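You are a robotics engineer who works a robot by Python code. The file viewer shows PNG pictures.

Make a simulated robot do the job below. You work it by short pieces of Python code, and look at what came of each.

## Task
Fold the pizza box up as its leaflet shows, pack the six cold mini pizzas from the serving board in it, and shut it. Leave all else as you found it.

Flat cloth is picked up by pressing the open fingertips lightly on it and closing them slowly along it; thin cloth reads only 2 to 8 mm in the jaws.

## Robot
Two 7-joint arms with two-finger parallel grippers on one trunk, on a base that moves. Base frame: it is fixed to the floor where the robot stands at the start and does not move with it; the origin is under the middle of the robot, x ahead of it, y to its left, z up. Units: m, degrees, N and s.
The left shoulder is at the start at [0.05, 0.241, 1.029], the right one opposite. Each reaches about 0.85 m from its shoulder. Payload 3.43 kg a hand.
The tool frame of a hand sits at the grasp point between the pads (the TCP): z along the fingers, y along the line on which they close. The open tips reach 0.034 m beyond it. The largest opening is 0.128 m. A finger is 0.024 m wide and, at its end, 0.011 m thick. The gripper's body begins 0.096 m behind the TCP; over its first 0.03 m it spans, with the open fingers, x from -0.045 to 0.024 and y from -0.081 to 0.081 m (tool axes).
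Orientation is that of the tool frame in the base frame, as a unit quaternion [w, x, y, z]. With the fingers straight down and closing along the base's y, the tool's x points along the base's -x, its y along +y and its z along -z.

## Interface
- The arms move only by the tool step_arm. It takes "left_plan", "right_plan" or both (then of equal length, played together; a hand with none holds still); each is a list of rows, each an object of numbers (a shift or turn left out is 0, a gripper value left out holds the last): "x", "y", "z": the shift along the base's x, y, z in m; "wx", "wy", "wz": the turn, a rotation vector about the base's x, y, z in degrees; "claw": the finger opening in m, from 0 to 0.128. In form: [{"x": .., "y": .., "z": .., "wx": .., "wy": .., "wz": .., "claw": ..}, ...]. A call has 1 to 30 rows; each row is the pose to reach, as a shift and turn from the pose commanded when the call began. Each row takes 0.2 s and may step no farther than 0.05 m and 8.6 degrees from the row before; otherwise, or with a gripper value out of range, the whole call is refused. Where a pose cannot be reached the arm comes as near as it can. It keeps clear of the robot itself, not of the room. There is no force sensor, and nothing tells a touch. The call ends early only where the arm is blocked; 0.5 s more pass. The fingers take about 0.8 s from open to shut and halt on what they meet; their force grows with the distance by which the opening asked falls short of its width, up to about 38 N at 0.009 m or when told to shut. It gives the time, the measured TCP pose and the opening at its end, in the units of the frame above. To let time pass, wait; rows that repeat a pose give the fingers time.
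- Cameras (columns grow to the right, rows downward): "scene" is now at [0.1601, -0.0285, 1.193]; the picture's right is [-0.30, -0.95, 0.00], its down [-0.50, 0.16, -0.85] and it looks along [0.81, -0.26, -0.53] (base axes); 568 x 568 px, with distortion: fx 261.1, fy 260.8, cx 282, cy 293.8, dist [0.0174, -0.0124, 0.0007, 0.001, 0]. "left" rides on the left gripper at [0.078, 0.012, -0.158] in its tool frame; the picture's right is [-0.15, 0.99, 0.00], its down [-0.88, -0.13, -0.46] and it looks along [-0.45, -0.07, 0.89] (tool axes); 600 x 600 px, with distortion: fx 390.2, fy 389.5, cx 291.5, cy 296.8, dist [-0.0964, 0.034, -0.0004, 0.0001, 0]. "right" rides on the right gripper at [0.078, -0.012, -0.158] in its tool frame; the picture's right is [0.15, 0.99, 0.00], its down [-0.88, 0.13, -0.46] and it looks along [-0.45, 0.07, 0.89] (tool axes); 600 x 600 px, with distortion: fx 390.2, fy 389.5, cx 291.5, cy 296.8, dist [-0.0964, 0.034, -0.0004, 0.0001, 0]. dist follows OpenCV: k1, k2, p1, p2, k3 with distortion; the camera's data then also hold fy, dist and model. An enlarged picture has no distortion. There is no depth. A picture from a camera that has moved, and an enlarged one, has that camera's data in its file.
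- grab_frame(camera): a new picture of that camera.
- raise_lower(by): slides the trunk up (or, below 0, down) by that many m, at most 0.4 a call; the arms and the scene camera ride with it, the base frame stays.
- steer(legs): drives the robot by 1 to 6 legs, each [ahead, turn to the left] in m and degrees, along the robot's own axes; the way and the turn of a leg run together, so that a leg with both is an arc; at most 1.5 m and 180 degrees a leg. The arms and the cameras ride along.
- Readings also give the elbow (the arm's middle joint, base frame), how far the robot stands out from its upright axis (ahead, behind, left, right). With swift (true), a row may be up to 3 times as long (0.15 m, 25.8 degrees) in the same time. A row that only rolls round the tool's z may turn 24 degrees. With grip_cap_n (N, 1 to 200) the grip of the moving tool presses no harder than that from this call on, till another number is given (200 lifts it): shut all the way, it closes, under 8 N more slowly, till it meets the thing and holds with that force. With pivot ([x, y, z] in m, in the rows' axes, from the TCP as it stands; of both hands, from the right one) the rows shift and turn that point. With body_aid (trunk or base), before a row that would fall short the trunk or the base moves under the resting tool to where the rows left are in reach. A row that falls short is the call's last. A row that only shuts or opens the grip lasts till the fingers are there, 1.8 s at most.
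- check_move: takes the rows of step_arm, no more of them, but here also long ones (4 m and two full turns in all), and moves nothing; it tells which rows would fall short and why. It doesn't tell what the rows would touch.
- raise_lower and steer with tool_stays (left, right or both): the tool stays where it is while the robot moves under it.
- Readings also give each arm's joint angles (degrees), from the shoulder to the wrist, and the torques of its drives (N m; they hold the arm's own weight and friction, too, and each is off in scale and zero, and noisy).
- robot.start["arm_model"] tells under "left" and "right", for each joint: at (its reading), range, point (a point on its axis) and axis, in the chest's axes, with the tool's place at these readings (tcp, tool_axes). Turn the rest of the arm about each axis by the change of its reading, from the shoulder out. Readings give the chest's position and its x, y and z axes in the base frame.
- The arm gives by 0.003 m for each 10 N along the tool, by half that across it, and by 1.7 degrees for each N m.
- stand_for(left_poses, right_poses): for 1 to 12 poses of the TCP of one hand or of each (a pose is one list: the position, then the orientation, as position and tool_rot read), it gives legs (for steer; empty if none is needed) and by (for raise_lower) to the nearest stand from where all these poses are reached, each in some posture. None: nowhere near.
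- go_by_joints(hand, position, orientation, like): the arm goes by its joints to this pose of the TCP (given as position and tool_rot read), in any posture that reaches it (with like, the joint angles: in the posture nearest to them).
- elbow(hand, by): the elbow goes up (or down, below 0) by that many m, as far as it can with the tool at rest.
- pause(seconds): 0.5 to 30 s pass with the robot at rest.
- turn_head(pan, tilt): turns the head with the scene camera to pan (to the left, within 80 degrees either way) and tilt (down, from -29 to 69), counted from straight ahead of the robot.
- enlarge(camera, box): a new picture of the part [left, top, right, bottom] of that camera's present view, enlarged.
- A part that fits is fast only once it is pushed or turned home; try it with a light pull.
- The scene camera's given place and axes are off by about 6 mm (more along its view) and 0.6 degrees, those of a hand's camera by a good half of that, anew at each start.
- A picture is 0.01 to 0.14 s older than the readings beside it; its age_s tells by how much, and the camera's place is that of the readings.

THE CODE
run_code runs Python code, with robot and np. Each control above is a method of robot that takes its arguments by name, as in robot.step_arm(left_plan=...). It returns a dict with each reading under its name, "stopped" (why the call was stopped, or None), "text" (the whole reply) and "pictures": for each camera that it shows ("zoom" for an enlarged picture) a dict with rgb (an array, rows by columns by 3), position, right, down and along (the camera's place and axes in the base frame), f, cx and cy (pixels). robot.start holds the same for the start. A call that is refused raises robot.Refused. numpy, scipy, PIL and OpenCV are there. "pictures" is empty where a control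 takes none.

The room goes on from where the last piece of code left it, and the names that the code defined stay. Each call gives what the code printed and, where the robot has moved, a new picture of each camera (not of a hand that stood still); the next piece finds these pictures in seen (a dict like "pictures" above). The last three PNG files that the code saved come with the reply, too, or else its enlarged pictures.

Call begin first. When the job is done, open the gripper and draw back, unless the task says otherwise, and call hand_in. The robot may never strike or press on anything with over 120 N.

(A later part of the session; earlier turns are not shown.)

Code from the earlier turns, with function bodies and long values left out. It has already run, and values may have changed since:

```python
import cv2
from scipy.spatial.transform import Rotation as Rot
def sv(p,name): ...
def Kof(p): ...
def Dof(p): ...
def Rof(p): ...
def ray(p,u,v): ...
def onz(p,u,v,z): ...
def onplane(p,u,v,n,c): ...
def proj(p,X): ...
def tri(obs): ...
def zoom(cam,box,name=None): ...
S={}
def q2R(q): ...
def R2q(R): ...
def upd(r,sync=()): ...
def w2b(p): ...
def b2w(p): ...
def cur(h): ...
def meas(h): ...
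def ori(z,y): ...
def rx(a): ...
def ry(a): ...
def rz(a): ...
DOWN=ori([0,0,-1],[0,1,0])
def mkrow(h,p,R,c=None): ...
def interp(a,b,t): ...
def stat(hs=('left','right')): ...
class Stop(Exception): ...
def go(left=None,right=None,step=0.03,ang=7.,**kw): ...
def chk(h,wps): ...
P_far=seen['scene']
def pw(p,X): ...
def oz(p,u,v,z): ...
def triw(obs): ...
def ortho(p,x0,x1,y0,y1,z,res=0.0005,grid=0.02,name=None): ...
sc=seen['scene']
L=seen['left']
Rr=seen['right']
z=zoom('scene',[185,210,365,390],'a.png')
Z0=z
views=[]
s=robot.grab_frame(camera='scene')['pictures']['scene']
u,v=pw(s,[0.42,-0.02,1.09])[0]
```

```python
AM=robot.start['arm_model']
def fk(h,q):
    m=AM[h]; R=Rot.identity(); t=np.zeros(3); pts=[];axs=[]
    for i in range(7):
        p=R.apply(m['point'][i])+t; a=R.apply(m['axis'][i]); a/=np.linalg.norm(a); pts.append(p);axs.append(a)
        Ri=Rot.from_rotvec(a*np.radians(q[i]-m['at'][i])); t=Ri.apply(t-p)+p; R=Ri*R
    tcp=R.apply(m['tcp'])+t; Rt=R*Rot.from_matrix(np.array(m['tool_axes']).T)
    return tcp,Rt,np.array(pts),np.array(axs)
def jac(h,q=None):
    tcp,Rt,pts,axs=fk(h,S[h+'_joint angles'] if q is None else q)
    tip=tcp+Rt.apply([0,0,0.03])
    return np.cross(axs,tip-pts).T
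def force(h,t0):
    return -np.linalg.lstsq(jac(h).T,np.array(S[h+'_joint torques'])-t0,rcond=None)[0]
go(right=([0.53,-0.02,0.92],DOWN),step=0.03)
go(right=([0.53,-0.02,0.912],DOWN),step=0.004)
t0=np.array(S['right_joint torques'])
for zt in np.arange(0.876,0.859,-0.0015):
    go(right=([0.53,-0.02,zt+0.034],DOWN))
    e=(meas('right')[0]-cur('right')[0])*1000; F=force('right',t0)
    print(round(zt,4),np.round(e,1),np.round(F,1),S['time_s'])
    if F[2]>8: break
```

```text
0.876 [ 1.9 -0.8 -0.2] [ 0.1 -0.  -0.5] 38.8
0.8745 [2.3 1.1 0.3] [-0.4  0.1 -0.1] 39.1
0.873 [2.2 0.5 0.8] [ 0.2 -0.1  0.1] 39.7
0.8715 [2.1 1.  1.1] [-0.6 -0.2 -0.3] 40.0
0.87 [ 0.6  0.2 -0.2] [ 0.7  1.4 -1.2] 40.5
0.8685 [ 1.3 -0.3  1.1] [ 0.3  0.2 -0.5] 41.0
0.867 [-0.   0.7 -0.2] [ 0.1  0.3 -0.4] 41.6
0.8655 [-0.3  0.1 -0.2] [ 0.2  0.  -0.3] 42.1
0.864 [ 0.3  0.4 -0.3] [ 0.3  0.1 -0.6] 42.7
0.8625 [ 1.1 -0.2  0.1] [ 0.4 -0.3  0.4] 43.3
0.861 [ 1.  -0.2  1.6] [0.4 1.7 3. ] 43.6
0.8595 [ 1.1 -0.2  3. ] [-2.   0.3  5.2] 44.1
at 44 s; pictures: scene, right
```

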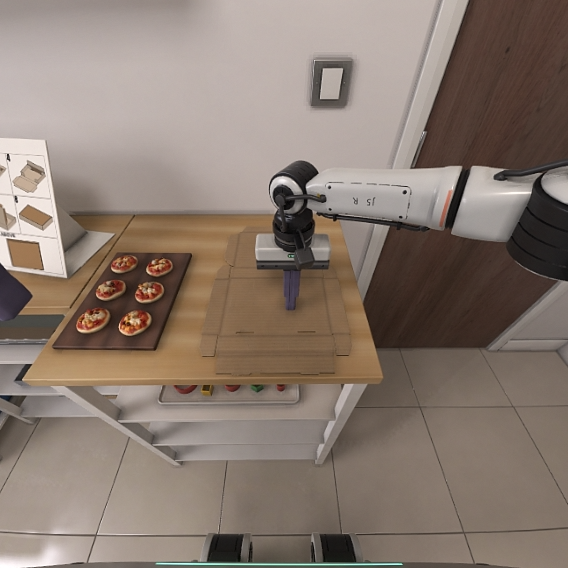

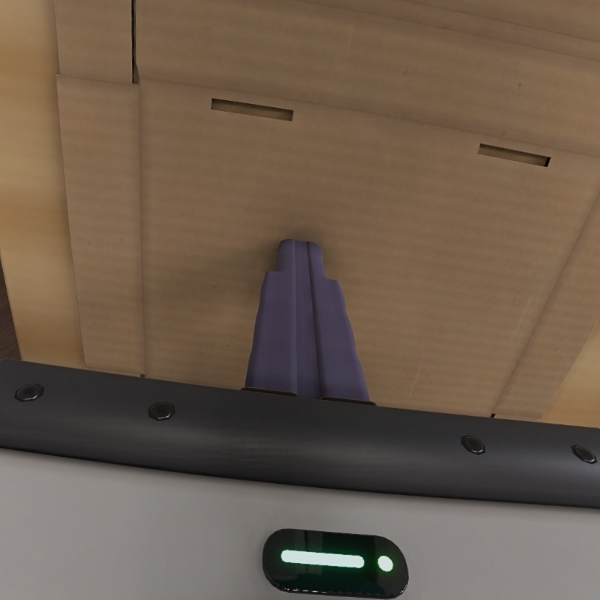

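```python
ZT=0.860; ZB=0.8625
def grab(c): return robot.grab_frame(camera=c)['pictures'][c]
upd(robot.pause(seconds=0.5))
views.append(grab('right'))
tipobs=[]
def tipview(h):
    p,R=meas(h); tip=p+R.apply([0,0,0.034]); s=grab('scene'); u,v=pw(s,tip)[0]
    zz=zoom('scene',[u-24,v-24,u+24,v+24]); tipobs.append((zz,p,R)); return zz
tipview('right')
go(right=([0.53,-0.02,0.98],DOWN))
for p,R in [([0.47,0.0,1.0],rz(50)*DOWN),([0.45,0.02,1.0],rz(-50)*DOWN),([0.46,0.02,1.0],ry(15)*DOWN),([0.47,-0.03,0.98],rx(25)*DOWN)]:
    go(right=(p,R)); upd(robot.pause(seconds=0.6)); views.append(grab('right')); tipview('right')
go(right=([0.40,-0.25,1.08],DOWN))
lviews=[]
for p,R in [([0.42,0.12,1.02],DOWN),([0.47,0.02,1.0],rz(-50)*DOWN),([0.45,0.0,1.0],rz(40)*DOWN),([0.46,0.0,1.0],ry(15)*DOWN),([0.47,0.06,0.98],rx(-25)*DOWN),([0.5,0.03,0.92],DOWN)]:
    go(left=(p,R,0.0)); upd(robot.pause(seconds=0.6)); lviews.append(grab('left')); tipview('left')
go(left=([0.5,0.03,1.0],DOWN));go(left=([0.40,0.28,1.08],DOWN))
stat()
ims=[ortho(v,0.35,0.66,-0.16,0.19,ZB,res=0.001,grid=0.04) for v in views+lviews+[Z0,Z0]]
sv(np.vstack([np.hstack(ims[i:i+4]) for i in (0,4,8,12)]),'a.png')
```

```text
left p [0.3991 0.2795 1.0804] err mm [-0.9 -0.5  0.4] rot err [-0.1 -0.3 -0.1] z [ 0.01 -0.   -1.  ] y [ 0.  1. -0.] w 0.0001 q [117.4, 60.3, -96.6, 111.9, -71.1, 100.6, -127.6]
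right p [ 0.4007 -0.2496  1.0813] err mm [0.7 0.4 1.3] rot err [ 0.1 -0.1 -0.1] z [ 0.  0. -1.] y [0. 1. 0.] w 0.0002 q [111.8, 55.8, -89.8, 111.4, -71.7, 102.2, -122.4]
at 78 s; pictures: scene, right, left, a.png
```

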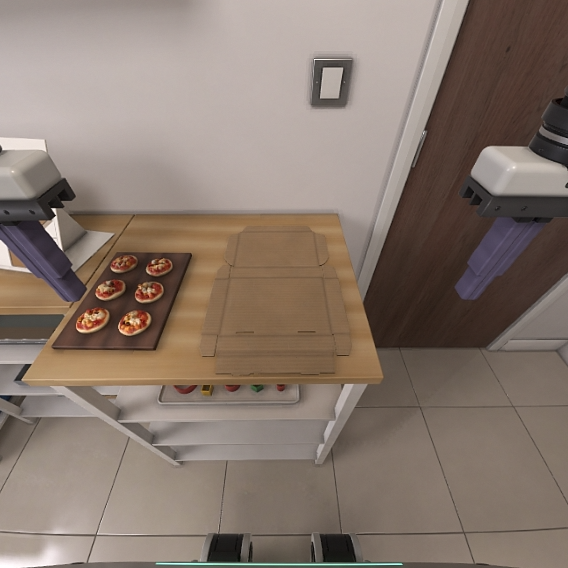

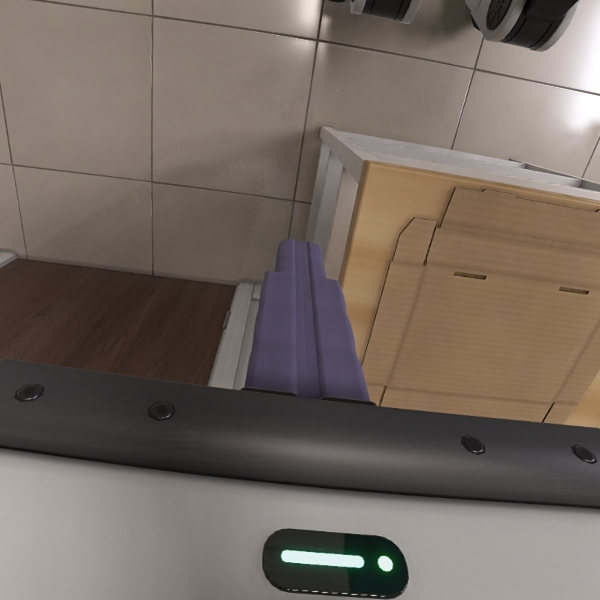

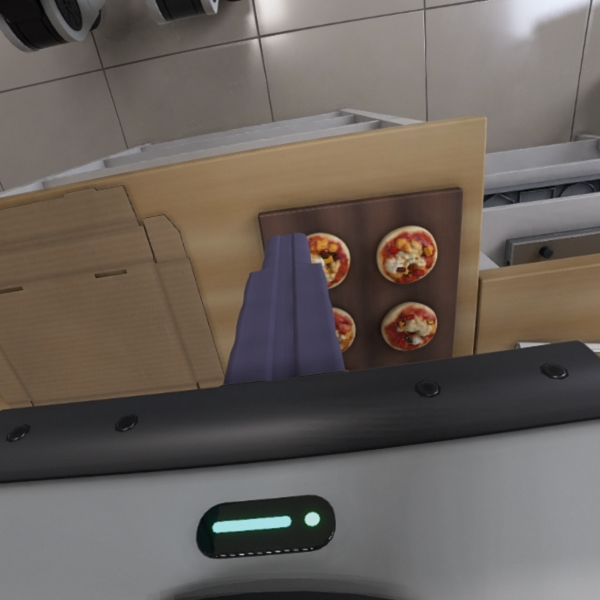

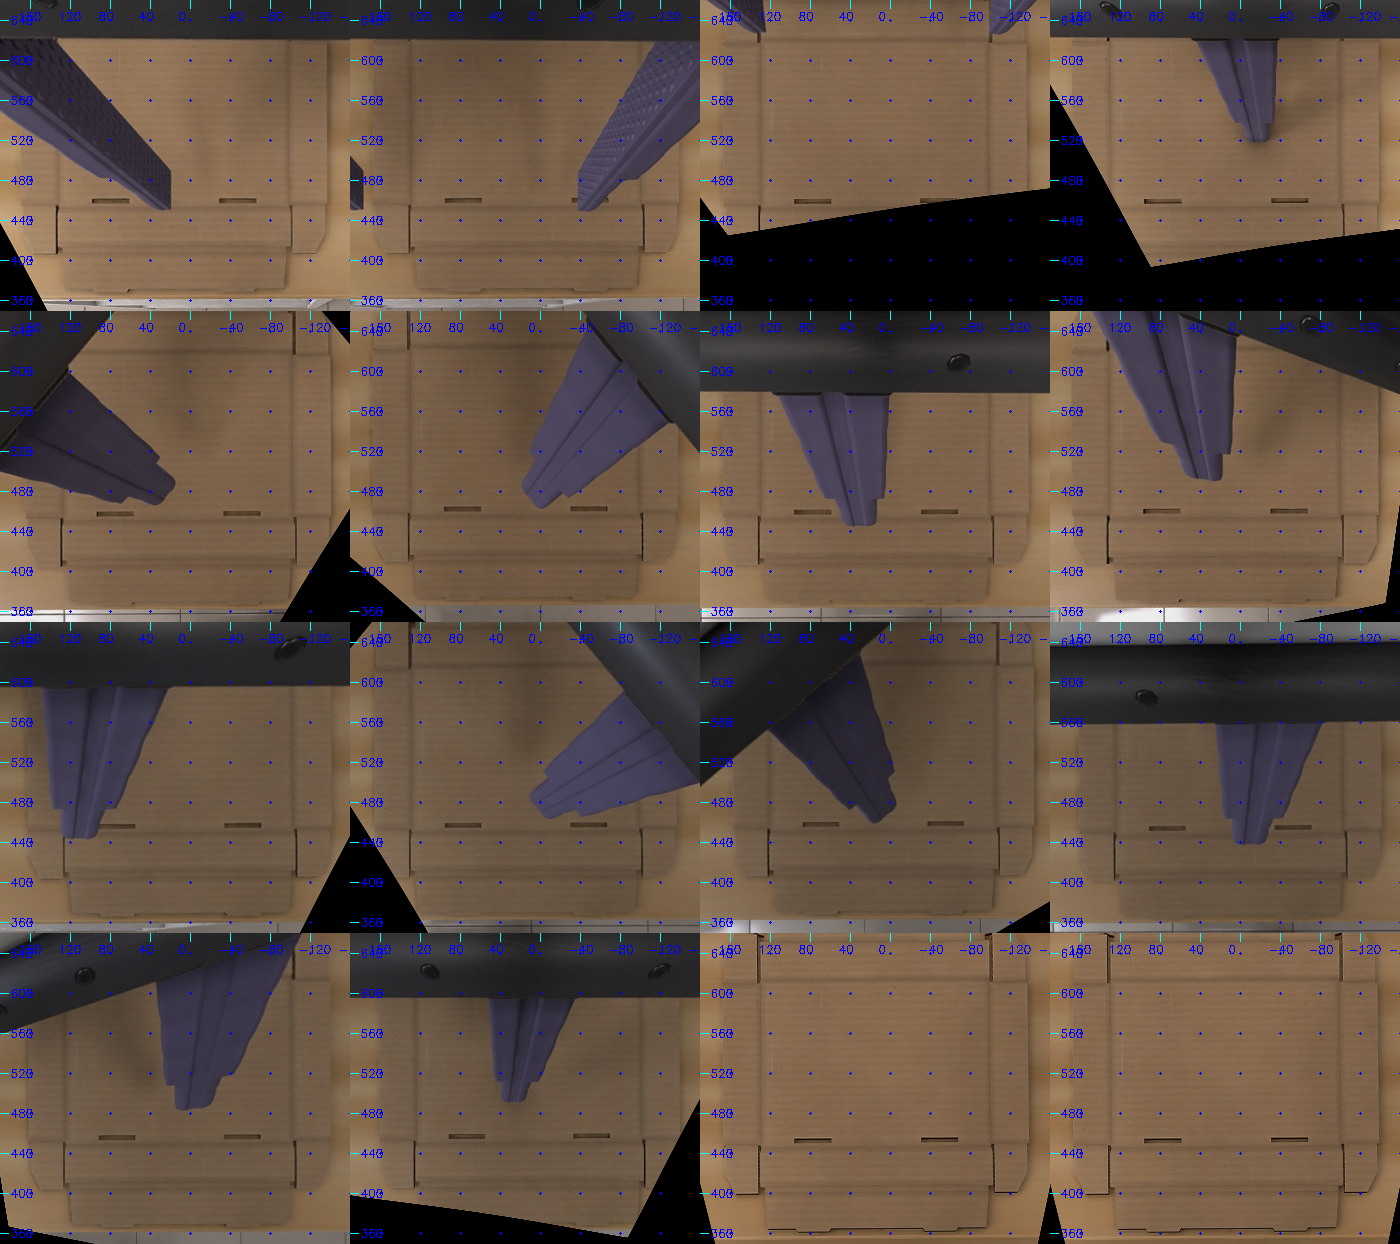

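```python
from scipy.optimize import least_squares
s_now=grab('scene')
Z1=zoom('scene',[195,255,355,385][:2]+[355,415])
Z2=zoom('scene',[205,205,345,345])
feats=np.array([[0.457,0.078],[0.457,-0.050],[0.449,0.130],[0.449,-0.103],[0.407,0.128],[0.407,-0.102],[0.617,0.131],[0.617,-0.101],[0.659,0.130],[0.659,-0.100],[0.366,0.075],[0.366,-0.05]])
hs=np.array([[.010,.026],[.010,.026]]+[[.014,.014]]*8+[[.008,.026]]*2)
def hp(im):
    g=cv2.cvtColor(im,cv2.COLOR_RGB2GRAY).astype('f4'); g=np.log(g+10)
    return cv2.GaussianBlur(g,(0,0),2.0)-cv2.GaussianBlur(g,(0,0),10)
res=0.0004
allv=[('right',v) for v in views]+[('left',v) for v in lviews]+[('scene',Z0),('scene',Z1),('scene',Z2)]
X0,X1,Y0,Y1=0.33,0.70,-0.17,0.19
O=[hp(ortho(v,X0,X1,Y0,Y1,ZB,res=res,grid=0)) for c,v in allv]
obs=[]
for k,(f,h) in enumerate(zip(feats,hs)):
    ref=O[-3]; i=int((X1-f[0])/res);j=int((Y1-f[1])/res);a=int(h[0]/res);b=int(h[1]/res);m=25
    T=ref[i-a:i+a+1,j-b:j+b+1]
    line=''
    for n,(c,v) in enumerate(allv):
        Rs=cv2.matchTemplate(O[n][i-a-m:i+a+m+1,j-b-m:j+b+m+1],T,cv2.TM_CCOEFF_NORMED)
        _,mx,_,loc=cv2.minMaxLoc(Rs)
        if mx>0.7 and 0<loc[0]<2*m and 0<loc[1]<2*m:
            X=[X1-(i+loc[1]-m)*res,Y1-(j+loc[0]-m)*res,ZB]; uv=pw(v,X)[0]; obs.append((n,k,uv)); line+=' %d'%n
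    print(k,line)
def corr(p,d):
    q=dict(p); R=Rof(p); R2=R@Rot.from_rotvec(d[3:]).as_matrix()
    q['position']=p['position']+R@d[:3]; q['right'],q['down'],q['along']=R2.T; return q
ci={'right':0,'left':1,'scene':2}
def resid(x):
    D=x[:18].reshape(3,6);F=x[18:].reshape(-1,2);r=[]
    cv=[corr(v,D[ci[c]]) for c,v in allv]
    for n,k,uv in obs: r+=list((oz(cv[n],*uv,ZB)[:2]-F[k])/0.0007)
    r+=list((D/np.array([[.002]*3+[.004]*3]*2+[[.004]*3+[.007]*3])).ravel())
    r+=list(((F-feats)/0.05).ravel())
    return np.array(r)
sol=least_squares(resid,np.r_[np.zeros(18),feats.ravel()],loss='soft_l1',x_scale=0.001)
CAL={c:sol.x[:18].reshape(3,6)[i] for c,i in ci.items()}
print(CAL, sol.x[18:].reshape(-1,2), np.median(np.abs(sol.fun[:2*len(obs)]))*0.7,np.sqrt(np.mean(sol.fun[:2*len(obs)]**2))*0.7)
def boxpts(p,R,w=0):
    return [p+R.apply([sx*0.012,sy*(0.011+w/2),z]) for z in (0.034,0.0) for sx,sy in ((1,1),(1,-1),(-1,-1),(-1,1))]
ims=[]
for zz,p,R in tipobs:
    im=np.ascontiguousarray(zz['rgb']).copy(); uv=pw(corr(zz,CAL['scene']),boxpts(p,R)).astype(int)
    for a,b in [(0,1),(1,2),(2,3),(3,0),(0,4),(1,5),(2,6),(3,7)]: cv2.line(im,tuple(uv[a].tolist()),tuple(uv[b].tolist()),(0,255,0),2)
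    ims.append(cv2.resize(im,(284,284),interpolation=cv2.INTER_AREA))
ims.append(ims[-1]*0)
sv(np.vstack([np.hstack(ims[i:i+4]) for i in (0,4,8)]),'a.png')
```

```text
0  0 1 2 3 4 5 6 7 8 9 10 11 12 13 14 15 16
1  0 3 4 5 6 7 8 9 10 11 12 13 14 15 16
2  0 1 2 4 6 7 9 10 11 12 13 14 15 16
3  0 1 3 4 5 6 7 8 9 10 11 12 13 14 15 16
4  0 1 4 6 7 8 10 11 12 13 14 15
5  0 1 5 6 7 8 9 10 11 12 14 15
6  9 14 15 16
7  4 10 12 14 15 16
8  9 14 15 16
9  4 10 14 15 16
10  0 1 4 6 8 10 11 12 14 15
11  0 1 5 7 8 9 10 12 14 15
{'right': array([-0.0015,  0.0002,  0.0027, -0.0011, -0.0056, -0.0005]), 'left': array([-0.0005,  0.0036,  0.0002, -0.0033,  0.0066,  0.0062]), 'scene': array([0.0014, 0.0003, 0.0093, 0.0103, 0.0028, 0.005 ])} [[ 0.4653  0.0748]
 [ 0.4645 -0.0522]
 [ 0.4581  0.1263]
 [ 0.4568 -0.1043]
 [ 0.4162  0.1244]
 [ 0.4146 -0.1029]
 [ 0.6263  0.127 ]
 [ 0.6247 -0.1038]
 [ 0.6685  0.1257]
 [ 0.6669 -0.1033]
 [ 0.375   0.0723]
 [ 0.3745 -0.0515]] 0.23305964255604383 0.483451947571242
at 78 s; pictures: a.png
```

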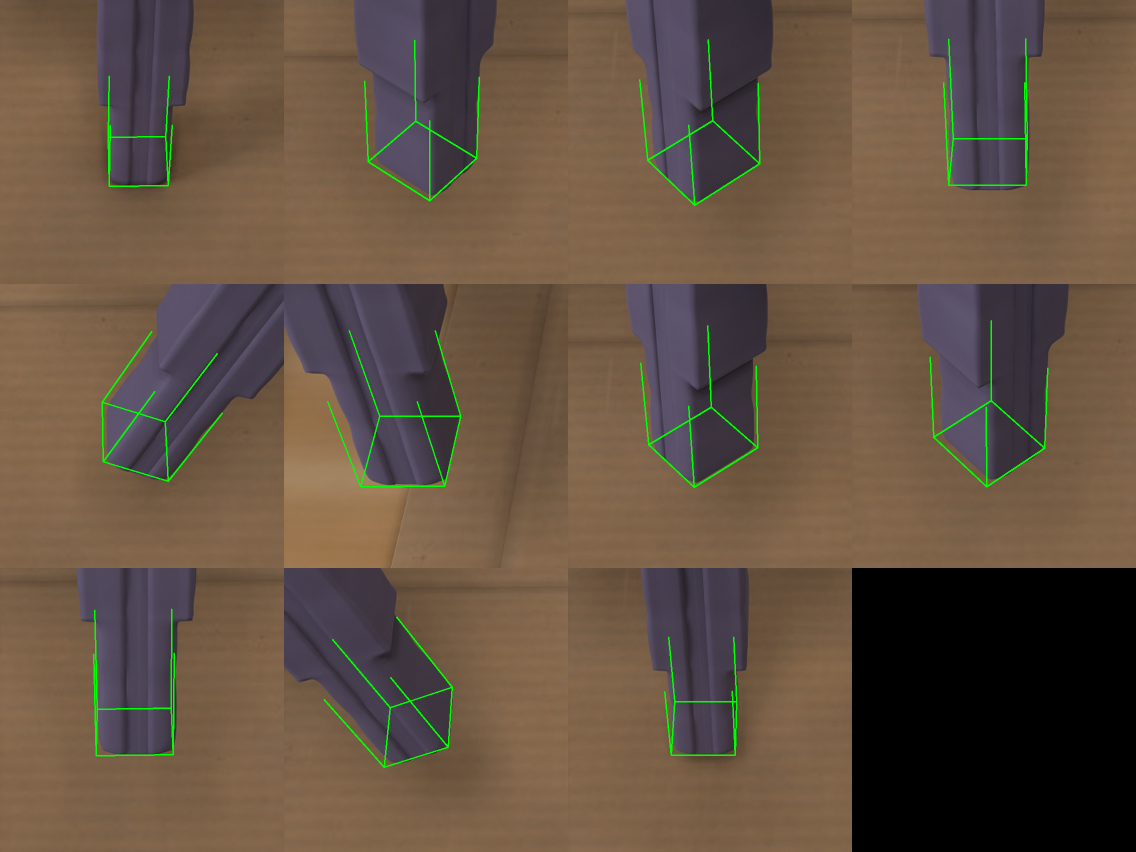

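```python
def grab(c,name=None):
    p=corr(robot.grab_frame(camera=c)['pictures'][c],CAL[c])
    if name: sv(p,name)
    return p
def zoom(cam,box,name=None):
    p=corr(robot.enlarge(camera=cam,box=[int(b) for b in box])['pictures']['zoom'],CAL[cam])
    if name: sv(p,name)
    return p
def look(X,half=50,cam='scene',name=None):
    s=grab(cam); u,v=pw(s,X)[0]; n=s['rgb'].shape[0]
    u=np.clip(u,half,n-half);v=np.clip(v,half,n-half)
    return zoom(cam,[u-half,v-half,u+half,v+half],name)
a=look([0.44,0.10,ZB],48); b=look([0.44,-0.08,ZB],48)
def enh(im): return np.clip((im.astype(float)-50)*2.0,0,255).astype('u1')
def E(p):
    q=dict(p);q['rgb']=enh(p['rgb']);return q
sv(np.hstack([ortho(E(a),0.36,0.50,0.04,0.18,ZB,res=0.0002,grid=0.01),ortho(E(b),0.36,0.50,-0.16,-0.02,ZB,res=0.0002,grid=0.01)]),'a.png')
a=look([0.65,0.10,ZB],36); b=look([0.65,-0.08,ZB],36)
sv(np.hstack([ortho(E(a),0.59,0.73,0.04,0.18,ZB,res=0.0002,grid=0.01),ortho(E(b),0.59,0.73,-0.16,-0.02,ZB,res=0.0002,grid=0.01)]),'b.png')
a=look([0.81,0.10,ZB],30); b=look([0.81,-0.08,ZB],30)
sv(np.hstack([ortho(E(a),0.74,0.88,0.04,0.18,ZB,res=0.0002,grid=0.01),ortho(E(b),0.74,0.88,-0.16,-0.02,ZB,res=0.0002,grid=0.01)]),'c.png')
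```

```text
at 78 s; pictures: a.png, b.png, c.png
```

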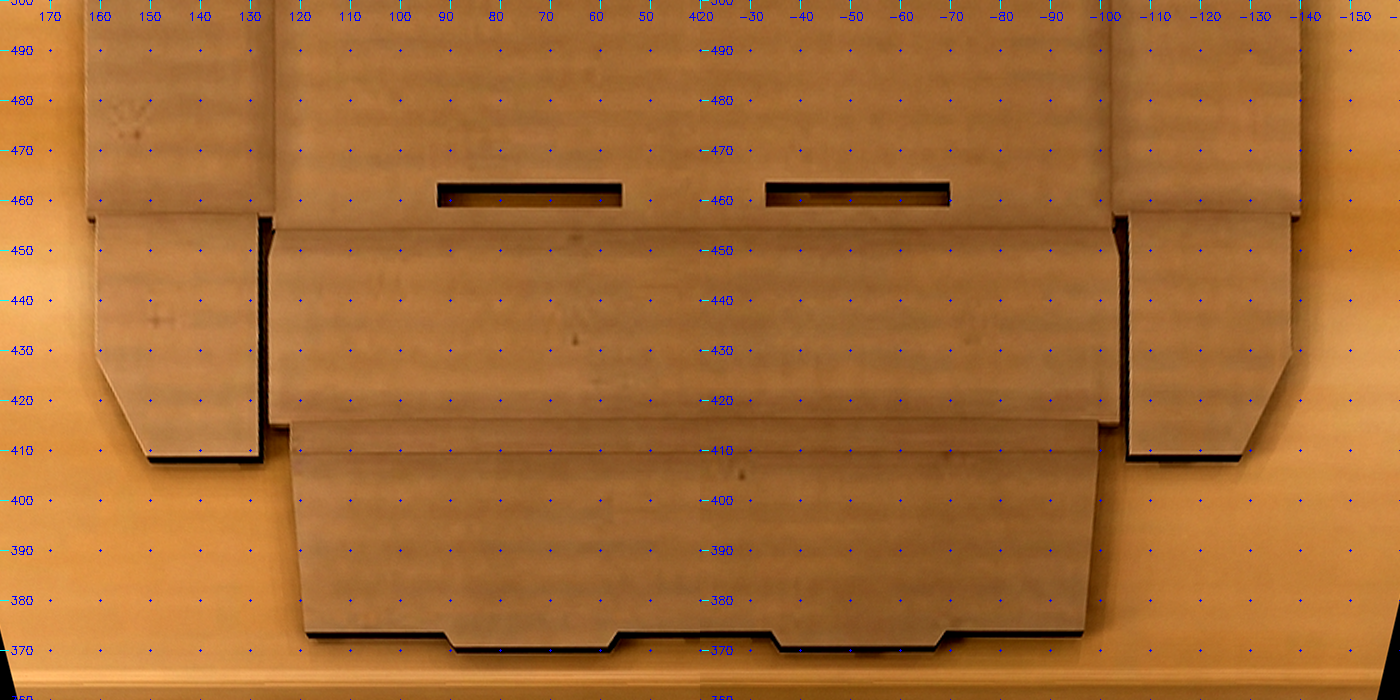

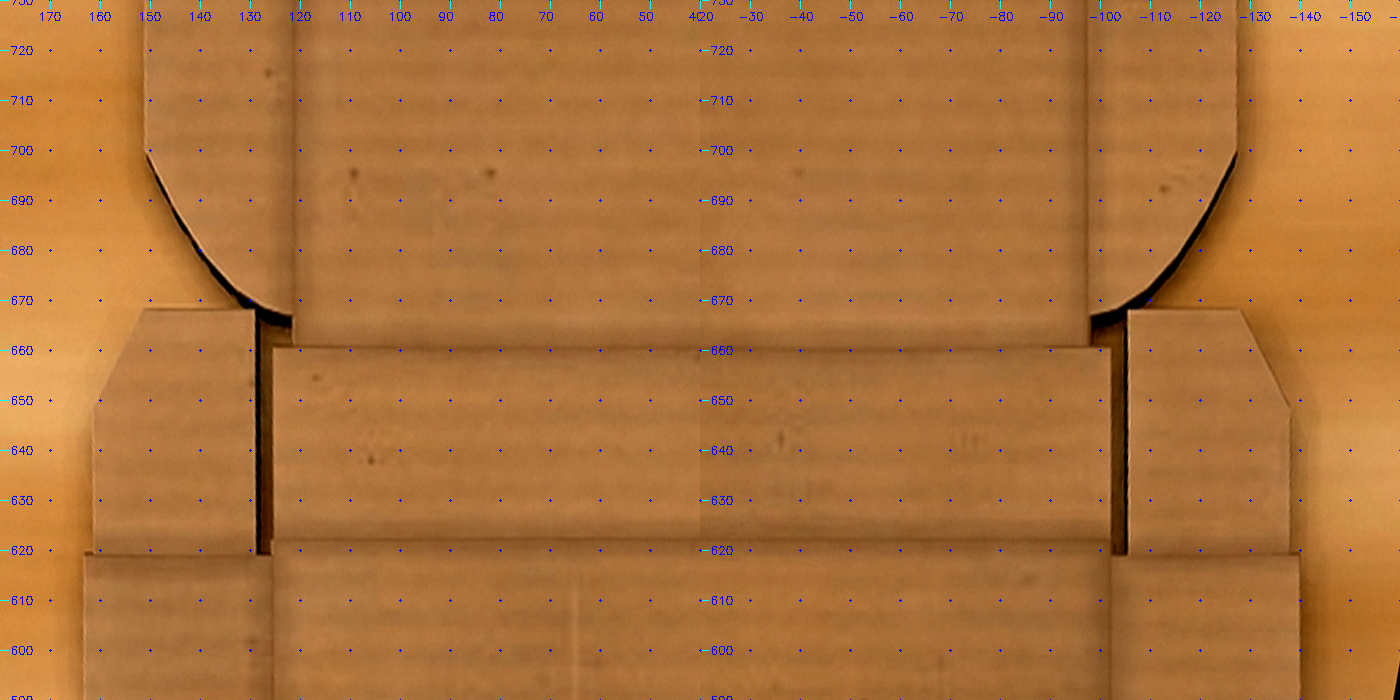

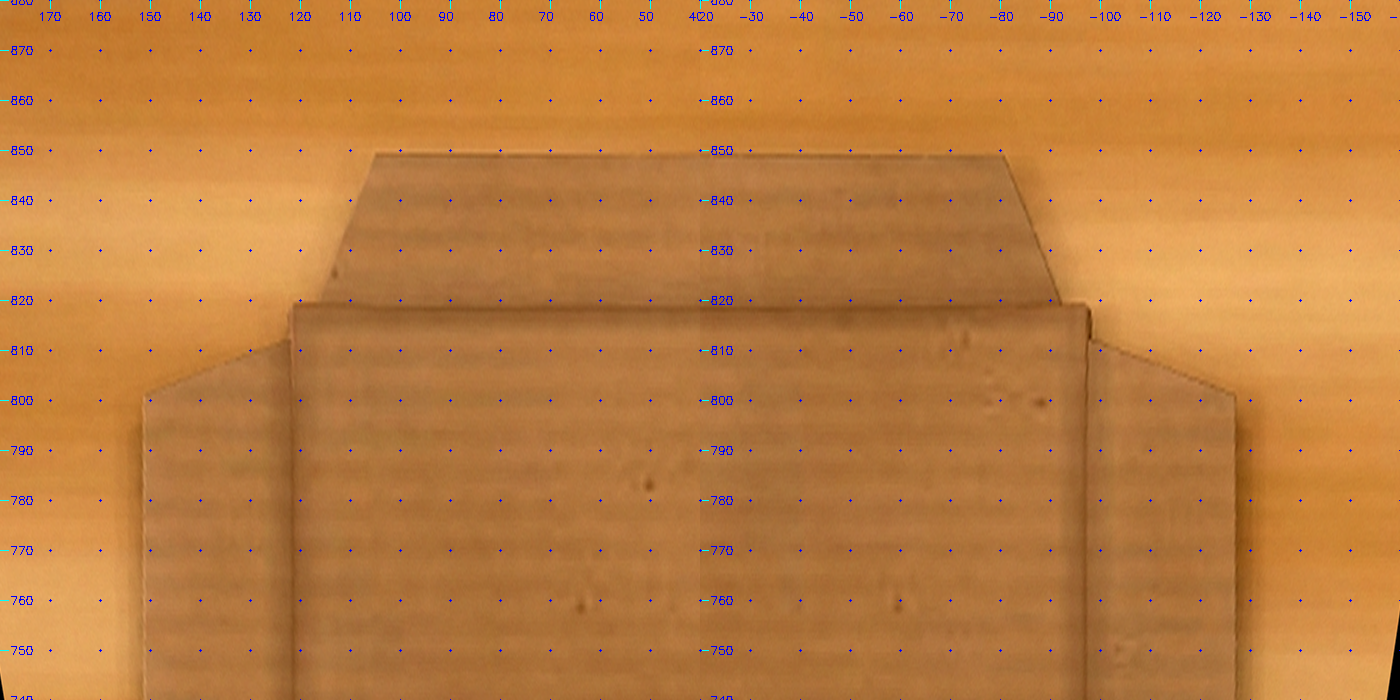

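```python
def at(X,R,tp): return np.array(X,float)-R.apply(np.array(tp,float))
YC=0.0117; XF=0.4545; XB=0.622; HW=0.1137; XM=(XF+XB)/2
RL=rx(-20)*rz(90)*DOWN; TL=[-0.012,0,0.034]
RR=rx(3)*DOWN; wR=0.06; TR=[0,-wR/2,0.034]
print(chk('left',[(at([XM,0.08,0.90],RL,TL),RL),(at([XM,0.08,0.858],RL,TL),RL)]))
print(chk('right',[(at([XM,-0.148,0.90],RR,TR),RR),(at([XM,-0.148,0.86],RR,TR),RR)]))
go(left=(at([XM,0.08,0.93],RL,TL),RL,0.10),right=(at([XM,-0.148,0.93],RR,TR),RR,wR))
go(left=(at([XM,0.08,0.872],RL,TL),RL),right=(at([XM,-0.148,0.872],RR,TR),RR),step=0.02)
stat()
```

```text
every row is in reach
every row is in reach
left p [0.538  0.0797 0.9076] err mm [-0.2 -0.6 -0.5] rot err [-0.1  0.  -0. ] z [-0.   -0.34 -0.94] y [-1.  0.  0.] w 0.1 q [95.3, 28.0, -107.3, 79.2, -67.7, 61.7, -45.7]
right p [ 0.5379 -0.1191  0.9073] err mm [-0.3  0.8 -0.2] rot err [-0.1  0.   0. ] z [-0.    0.05 -1.  ] y [-0.    1.    0.05] w 0.0597 q [91.2, 25.1, -98.5, 77.2, -85.1, 80.1, -128.5]
at 83 s; pictures: scene, right, left
```

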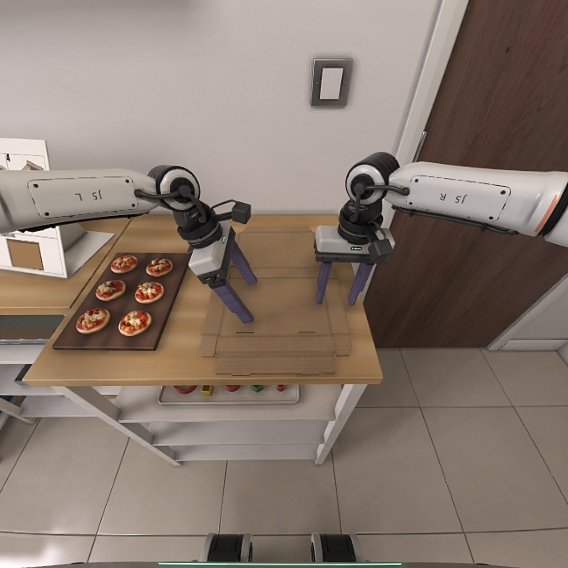

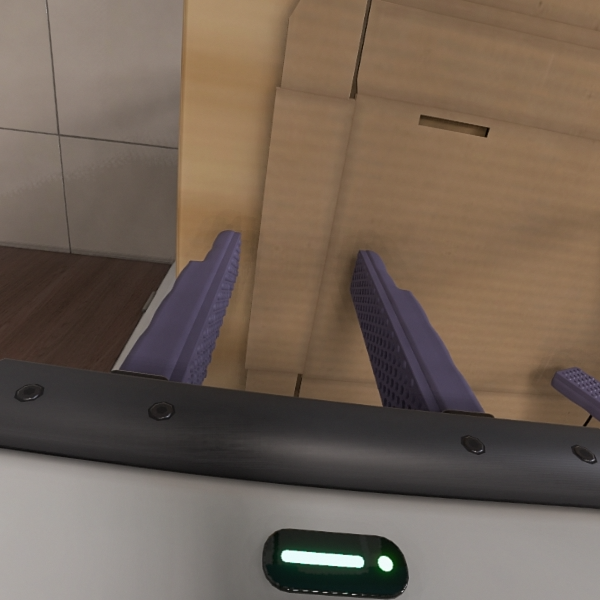

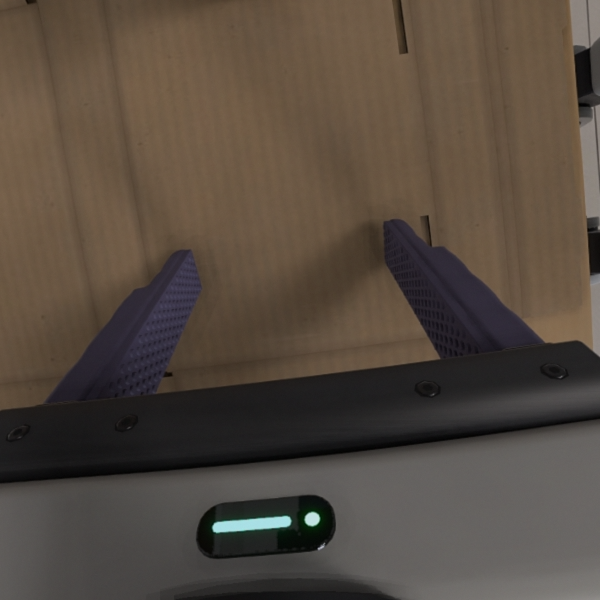

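```python
T0={}
def tare(*hs):
    for h in hs or ('left','right'): T0[h]=np.array(S[h+'_joint torques'])
def rep(tag='',hs=('left','right')):
    s=str(tag)
    for h in hs:
        e=(meas(h)[0]-cur(h)[0])*1000
        s+=f' | {h[0]} e{np.round(e,1)} F{np.round(force(h,T0[h]),1)}'
    print(s)
tare()
for z in (0.866,0.863,0.861,0.859,0.857):
    go(left=(at([XM,0.08,z],RL,TL),RL)); rep(z,['left'])
for z in (0.865,0.862,0.8605,0.8595):
    go(right=(at([XM,-0.146,z],RR,TR),RR)); rep(z,['right'])
for y in (-0.143,-0.141,-0.1395,-0.138,-0.1365):
    go(right=(at([XM,y,0.8595],RR,TR),RR)); rep(y)
look([XM,-0.135,0.87],50,'right','a.png');
```

```text
0.866 | l e[-0.8 -0.6  1.1] F[-0.9  1.1  1. ]
0.863 | l e[-0.2  0.6  1.5] F[-0.7  1.2  1.6]
0.861 | l e[-0.  -1.3  1.3] F[-1.5  2.1  4.7]
0.859 | l e[-0.  -1.3  3.2] F[-2.4  3.1  8. ]
0.857 | l e[-0.  -1.3  5.2] F[-3.   3.5 10.1]
0.865 | r e[ 1.1  0.8 -0.7] F[ 0.  -0.7  2. ]
0.862 | r e[ 0.9  0.4 -1.3] F[ 0.2 -0.3  1.2]
0.8605 | r e[ 1.   0.8 -0.4] F[-0.1 -0.3  1.3]
0.8595 | r e[1.1 0.9 0.5] F[-2.5 -1.3  5.7]
-0.143 | l e[-0.  -1.3  5.1] F[-1.5  2.   7.5] | r e[0.1 0.7 1.7] F[-0.2 -2.   2.3]
-0.141 | l e[-0.  -1.3  5.1] F[-1.6  2.3  8.3] | r e[-0.4 -0.9 -0.6] F[ 0.3 -2.7  2.4]
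-0.1395 | l e[-0.  -1.3  5.1] F[-1.9  2.5  8.2] | r e[0.1 0.4 0.9] F[-1.5 -2.4  3.6]
-0.138 | l e[-0.  -1.3  5.2] F[-1.8  2.8  8.3] | r e[ 0.  -0.8  0.8] F[-0.6 -4.5  5.1]
-0.1365 | l e[-0.  -1.4  5.1] F[-0.6  1.5  6.6] | r e[ 0.5 -2.4 -0. ] F[-0.3 -5.4  2.8]
at 89 s; pictures: scene, right, left, a.png
```

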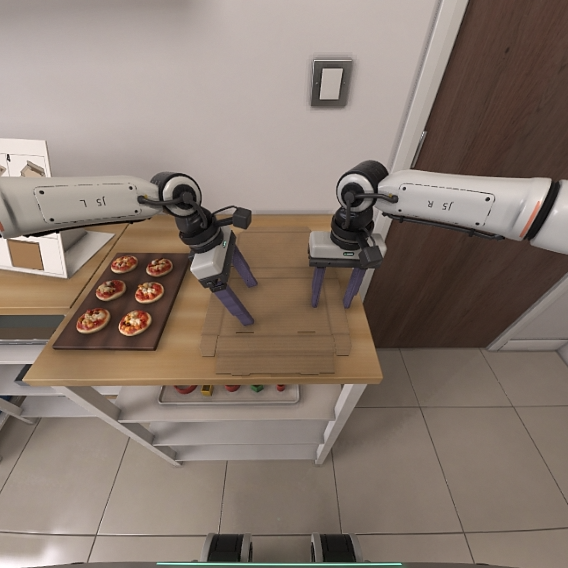

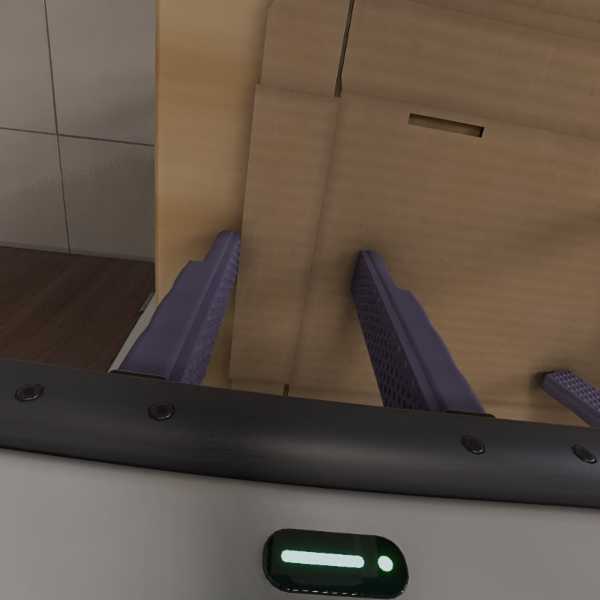

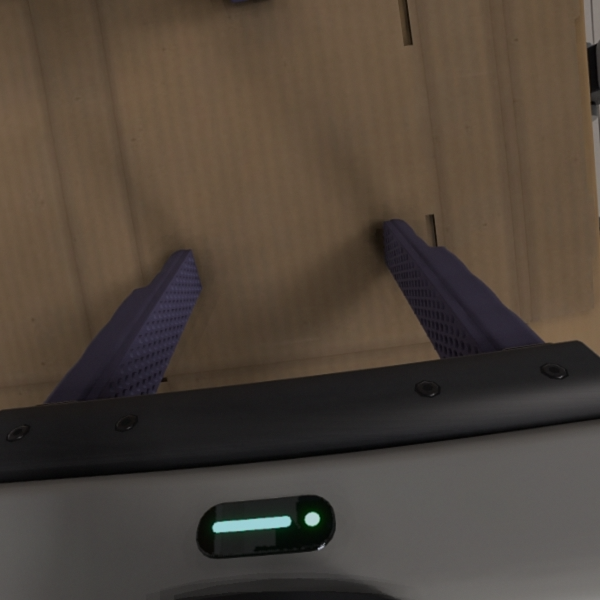

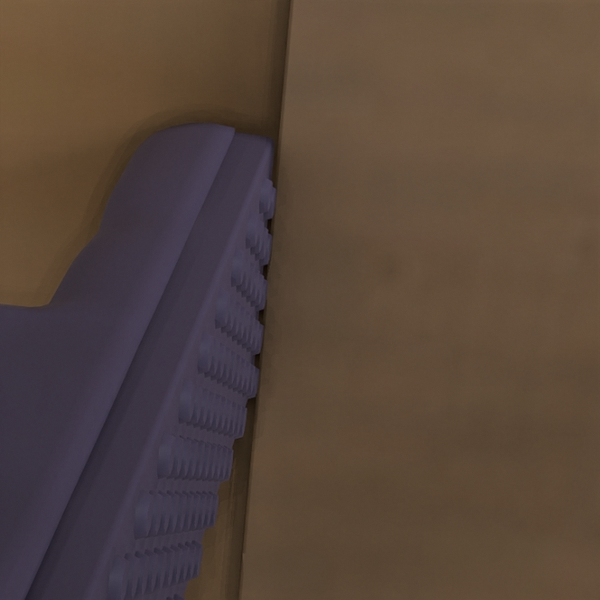

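```python
def arcR(th,r=0.0342): 
    t=np.radians(th); return (at([XM,-0.102-r*np.cos(t),0.8597+r*np.sin(t)],RR,TR),RR)
for ths in ([3,6,9],[12,15,18],[21,25]):
    go(right=[arcR(t) for t in ths]); rep(ths)
look([XM,-0.12,0.87],45,'scene','a.png');
```

```text
[3, 6, 9] | l e[ 0.1 -1.   5.1] F[-2.4  3.4  9.1] | r e[-0.3  0.2  0. ] F[ 0.2 -0.9  0.3]
[12, 15, 18] | l e[ 0.1 -0.9  5.1] F[-1.7  2.9  8.6] | r e[-0.1  0.5  0.7] F[ 1.1  0.3 -0.2]
[21, 25] | l e[ 0.1 -1.   5.1] F[-1.5  3.   8.3] | r e[0.1 0.8 0.9] F[ 0.5  0.2 -0.2]
at 92 s; pictures: scene, right, a.png
```

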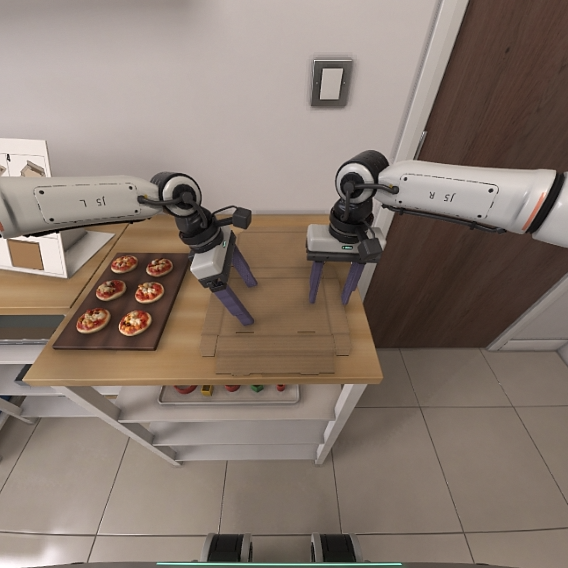

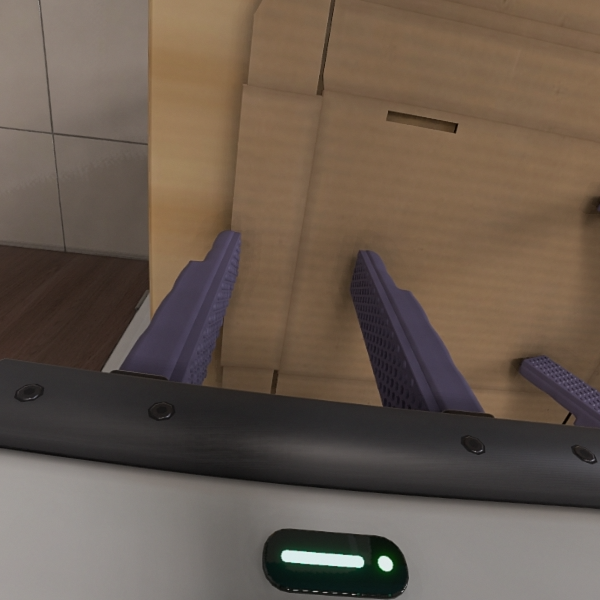

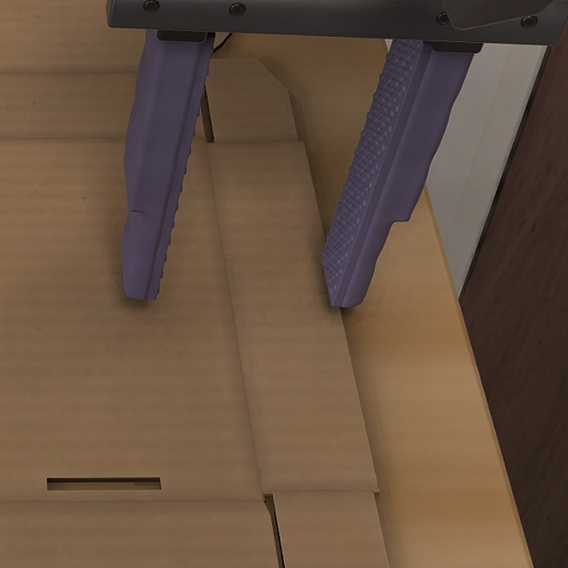

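```python
BOX=dict(x=XM,y=YC,yaw=0.,z=0.8612,wl=0,wr=0,tfl=0,tfr=0,tbl=0,tbr=0,f=0,s=0,i=0,b=0,lid=0,ll=0,lr=0,lf=0)
def Tm(R=None,t=(0,0,0)):
    M=np.eye(4); M[:3,3]=t
    if R is not None: M[:3,:3]=R.as_matrix()
    return M
def hinge(pt,ax,a):
    R=Rot.from_rotvec(np.array(ax,float)*np.radians(a)); pt=np.array([pt[0],pt[1],0.]); return Tm(R,pt-R.apply(pt))
D2=83.75
def frames(B):
    F={}; F['base']=Tm(rz(B['yaw'])*ry(B.get('pitch',0))*rx(B.get('roll',0)),[B['x']*1000,B['y']*1000,B['z']*1000])
    for n,s in (('l',1),('r',-1)):
        F['w'+n]=F['base']@hinge([0,s*113.7],[s,0,0],B['w'+n])
        F['tf'+n]=F['w'+n]@hinge([-80.75,0],[0,1,0],B['tf'+n])
        F['tb'+n]=F['w'+n]@hinge([80.75,0],[0,-1,0],B['tb'+n])
    F['f']=F['base']@hinge([-D2,0],[0,1,0],B['f']); F['s']=F['f']@hinge([-122.25,0],[0,1,0],B['s']); F['i']=F['s']@hinge([-128.55,0],[0,1,0],B['i'])
    F['b']=F['base']@hinge([D2,0],[0,-1,0],B['b']); F['lid']=F['b']@hinge([122.45,0],[0,-1,0],B['lid'])
    F['lf']=F['lid']@hinge([280.75,0],[0,-1,0],B['lf'])
    for n,s in (('l',1),('r',-1)): F['l'+n]=F['lid']@hinge([0,s*109.5],[s,0,0],B['l'+n])
    return F
def sym(P): return P+[(x,-y) for x,y in P[::-1]]
POLY={'base':[sym([(-D2,113.7),(D2,113.7)]),[(-79.6,44.5),(-74.9,44.5),(-74.9,81.3),(-79.6,81.3)],[(-79.6,-44.5),(-74.9,-44.5),(-74.9,-81.3),(-79.6,-81.3)]],
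 'f':[sym([(-122.25,115),(-89,115),(-D2,113.7)])],'s':[sym([(-128.55,110.5),(-122.25,110.5)])],
 'i':[sym([(-164.5,45),(-167.6,47),(-167.6,78.5),(-164.5,80.5),(-164.5,107.8),(-128.55,110.4)])],
 'b':[sym([(D2,113.7),(122.45,113.7)])],'lid':[sym([(122.45,109.5),(280.75,109.5)])],'lf':[sym([(280.75,103.5),(311,92.7)])]}
for n,s in (('l',1),('r',-1)):
    m=lambda P:[[(x,s*y) for x,y in P]]
    POLY['w'+n]=m([(-80.75,113.7),(80.75,113.7),(80.75,151.4),(-80.75,151.4)])
    POLY['tf'+n]=m([(-80.75,116.8),(-129.3,116.8),(-129.3,139.2),(-109.5,149.6),(-80.75,149.6)])
    POLY['tb'+n]=m([(80.75,116.8),(129.6,116.8),(129.6,139.2),(110,149.6),(80.75,149.6)])
    POLY['l'+n]=m([(128.8,109.5),(131,116),(137,124),(148,132),(161,139.2),(262.7,139.4),(274,109.5)])
def ppt(B,name,x,y,z=1.0): return (frames(B)[name]@np.array([x,y,z,1.]))[:3]/1000
def overlay(p,B=None,name=None,only=None,col=(0,255,0)):
    B=B or BOX; F=frames(B); im=np.ascontiguousarray(p['rgb']).copy()
    for n,Ps in POLY.items():
        if only and n not in only: continue
        for P in Ps:
            P=np.array(P,float); Q=np.roll(P,-1,0); pts=np.vstack([np.linspace(a,b,max(2,int(np.linalg.norm(a-b)/4))) for a,b in zip(P,Q)])
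            X=(F[n]@np.c_[pts,np.full(len(pts),1.1),np.ones(len(pts))].T).T[:,:3]/1000
            ok=((w2b(X)-p['position'])@p['along'])/np.linalg.norm(w2b(X)-p['position'],axis=1)>0.55
            for u,v in pw(p,X)[ok]:
                if 0<=u<im.shape[1] and 0<=v<im.shape[0]: cv2.circle(im,(int(u*8),int(v*8)),7,col,-1,cv2.LINE_AA,3)
    if name: sv(im,name)
    return im
overlay(look([0.47,-0.09,0.87],45),name='a.png');
overlay(grab('right'),name='b.png');
```

```text
at 92 s; pictures: a.png, b.png
```

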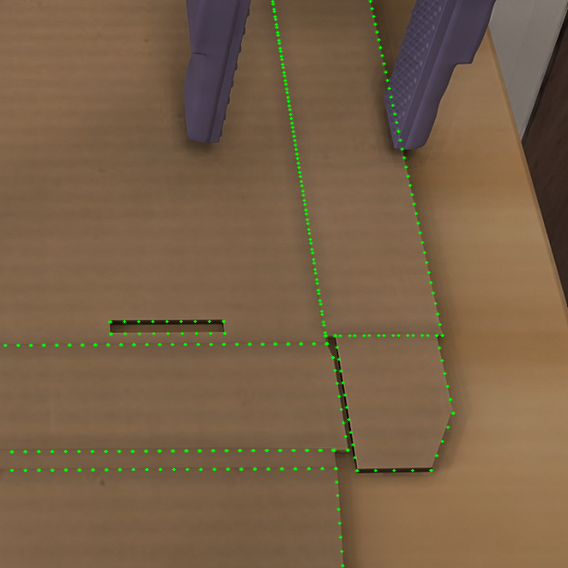

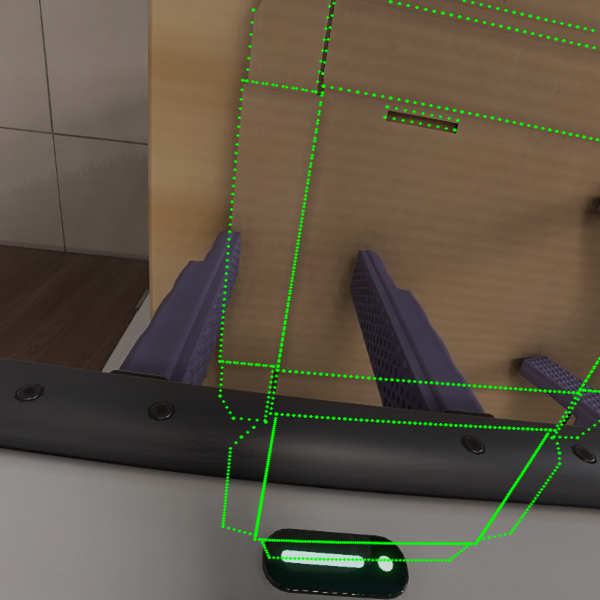

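```python
BOX['y']=YC+0.0007
RR=rx(1.5)*DOWN; wR=0.10; TR=[0,-wR/2,0.034]
go(right=(at([XM,-0.147,0.875],RR,TR),RR,wR),left=(at([XM,0.08,0.853],RL,TL),RL))
go(right=(at([XM,-0.146,0.863],RR,TR),RR,wR),step=0.005);tare('right')
go(right=(at([XM,-0.143,0.859],RR,TR),RR,wR),step=0.002); rep('down')
ims=[]
for y,z in [(-0.138,0.859),(-0.135,0.859),(-0.133,0.859),(-0.133,0.861),(-0.133,0.863),(-0.133,0.865),(-0.133,0.867),(-0.1325,0.870)]:
    go(right=(at([XM,y,z],RR,TR),RR)); rep((y,z))
    ims.append(cv2.resize(look([XM-0.012,-0.139,0.865],14)['rgb'],(284,284),interpolation=cv2.INTER_AREA))
sv(enh(np.vstack([np.hstack(ims[i:i+4]) for i in (0,4)])),'a.png')
```

```text
down | l e[ 0.1 -0.9  9. ] F[-1.8  3.9 15. ] | r e[0.7 1.2 0.7] F[-1.3 -0.8  3.5]
(-0.138, 0.859) | l e[ 0.1 -0.9  9. ] F[-0.8  3.3 13.8] | r e[ 0.1 -1.   1.1] F[-0.4 -2.8  3. ]
(-0.135, 0.859) | l e[ 0.1 -1.   9. ] F[-0.8  4.1 14. ] | r e[ 0.1 -3.7  1.2] F[-0.3 -8.5  3.9]
(-0.133, 0.859) | l e[ 0.1 -0.9  9. ] F[-0.9  4.6 14.2] | r e[ 1.2 -5.6  1. ] F[ -0.7 -10.6   4.2]
(-0.133, 0.861) | l e[0.1 0.  9.7] F[-0.7  3.9 13.8] | r e[ 1.1 -5.4  0.5] F[ 0.7 -9.3 -0.5]
(-0.133, 0.863) | l e[0.1 0.1 9.7] F[-0.8  4.  13.7] | r e[ 1.1 -4.9 -1.3] F[ 1.  -8.8 -3.4]
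(-0.133, 0.865) | l e[0.1 0.2 9.7] F[-1.8  4.9 14.9] | r e[ 0.9 -4.3 -2. ] F[ 1.7 -6.5 -4. ]
(-0.133, 0.867) | l e[0.2 0.3 9.7] F[-2.7  6.7 16. ] | r e[ 1.3 -4.5 -2.7] F[ 0.2 -7.3 -3.8]
(-0.1325, 0.87) | l e[0.2 0.3 9.8] F[-2.1  5.7 15.1] | r e[ 0.6 -5.6 -2.6] F[ 1.6 -6.2 -4.1]
at 99 s; pictures: scene, right, a.png
```

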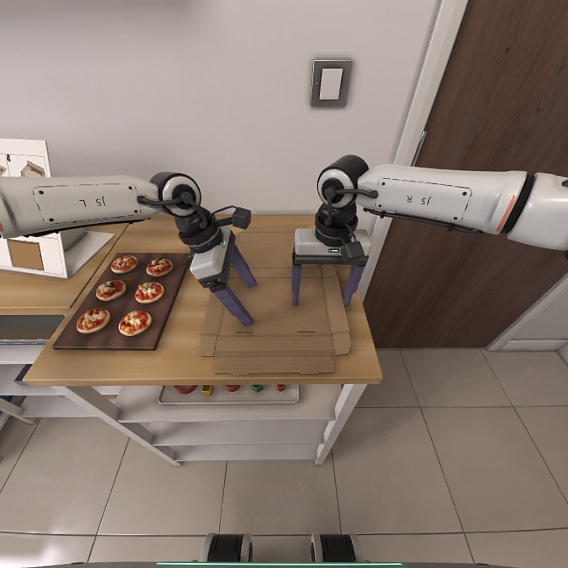

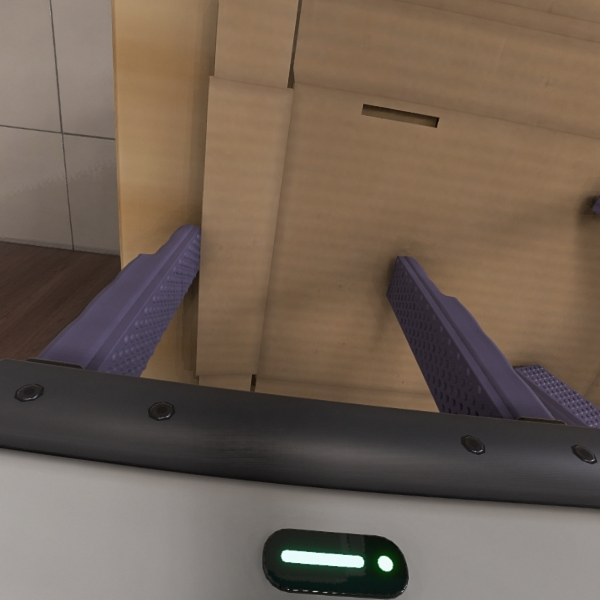

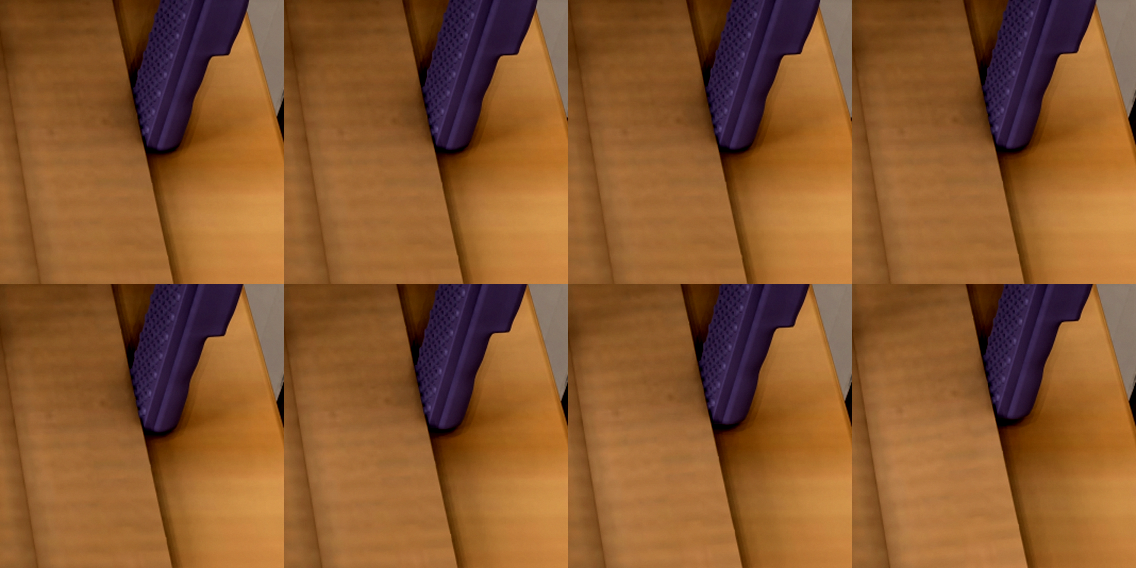

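```python
go(left=(at([XM,0.08,0.847],RL,TL),RL)); rep('hold')
def arcR(th,r=0.032): 
    t=np.radians(th); return (at([XM,-0.1008-r*np.cos(t),0.8612+r*np.sin(t)],RR,TR),RR)
for ths in ([20],[25],[30],[35],[40]):
    go(right=[arcR(t) for t in ths]); rep(ths)
BOX['y']=YC+0.0012;BOX['wr']=35
overlay(look([0.49,-0.09,0.87],45),name='a.png');
```

```text
hold | l e[ 0.2  0.4 15.6] F[-5.6  9.1 27.4] | r e[ 1.3 -4.2 -2.5] F[ 2.3 -6.6 -3.5]
[20] | l e[ 0.2  0.4 15.6] F[-4.9  8.4 26. ] | r e[ 1.  -5.1 -2.3] F[ 2.9 -8.8 -4.4]
[25] | l e[ 0.2  0.4 15.6] F[-5.3  8.8 26.4] | r e[ 0.2 -5.6 -2.8] F[ 2.9 -8.2 -4.7]
[30] | l e[ 0.2  0.4 15.6] F[-5.4  8.9 26.6] | r e[ 0.5 -5.4 -2.9] F[ 2.2 -9.8 -3.7]
[35] | l e[ 0.2  0.4 15.6] F[-5.6  9.3 26.9] | r e[ 2.2 -4.9 -1.1] F[  1.9 -10.   -2.4]
[40] | l e[ 0.2  0.4 15.6] F[-5.   8.6 26.4] | r e[ 0.6 -4.8 -2.1] F[ 1.8 -9.5 -2. ]
at 102 s; pictures: scene, right, a.png
```

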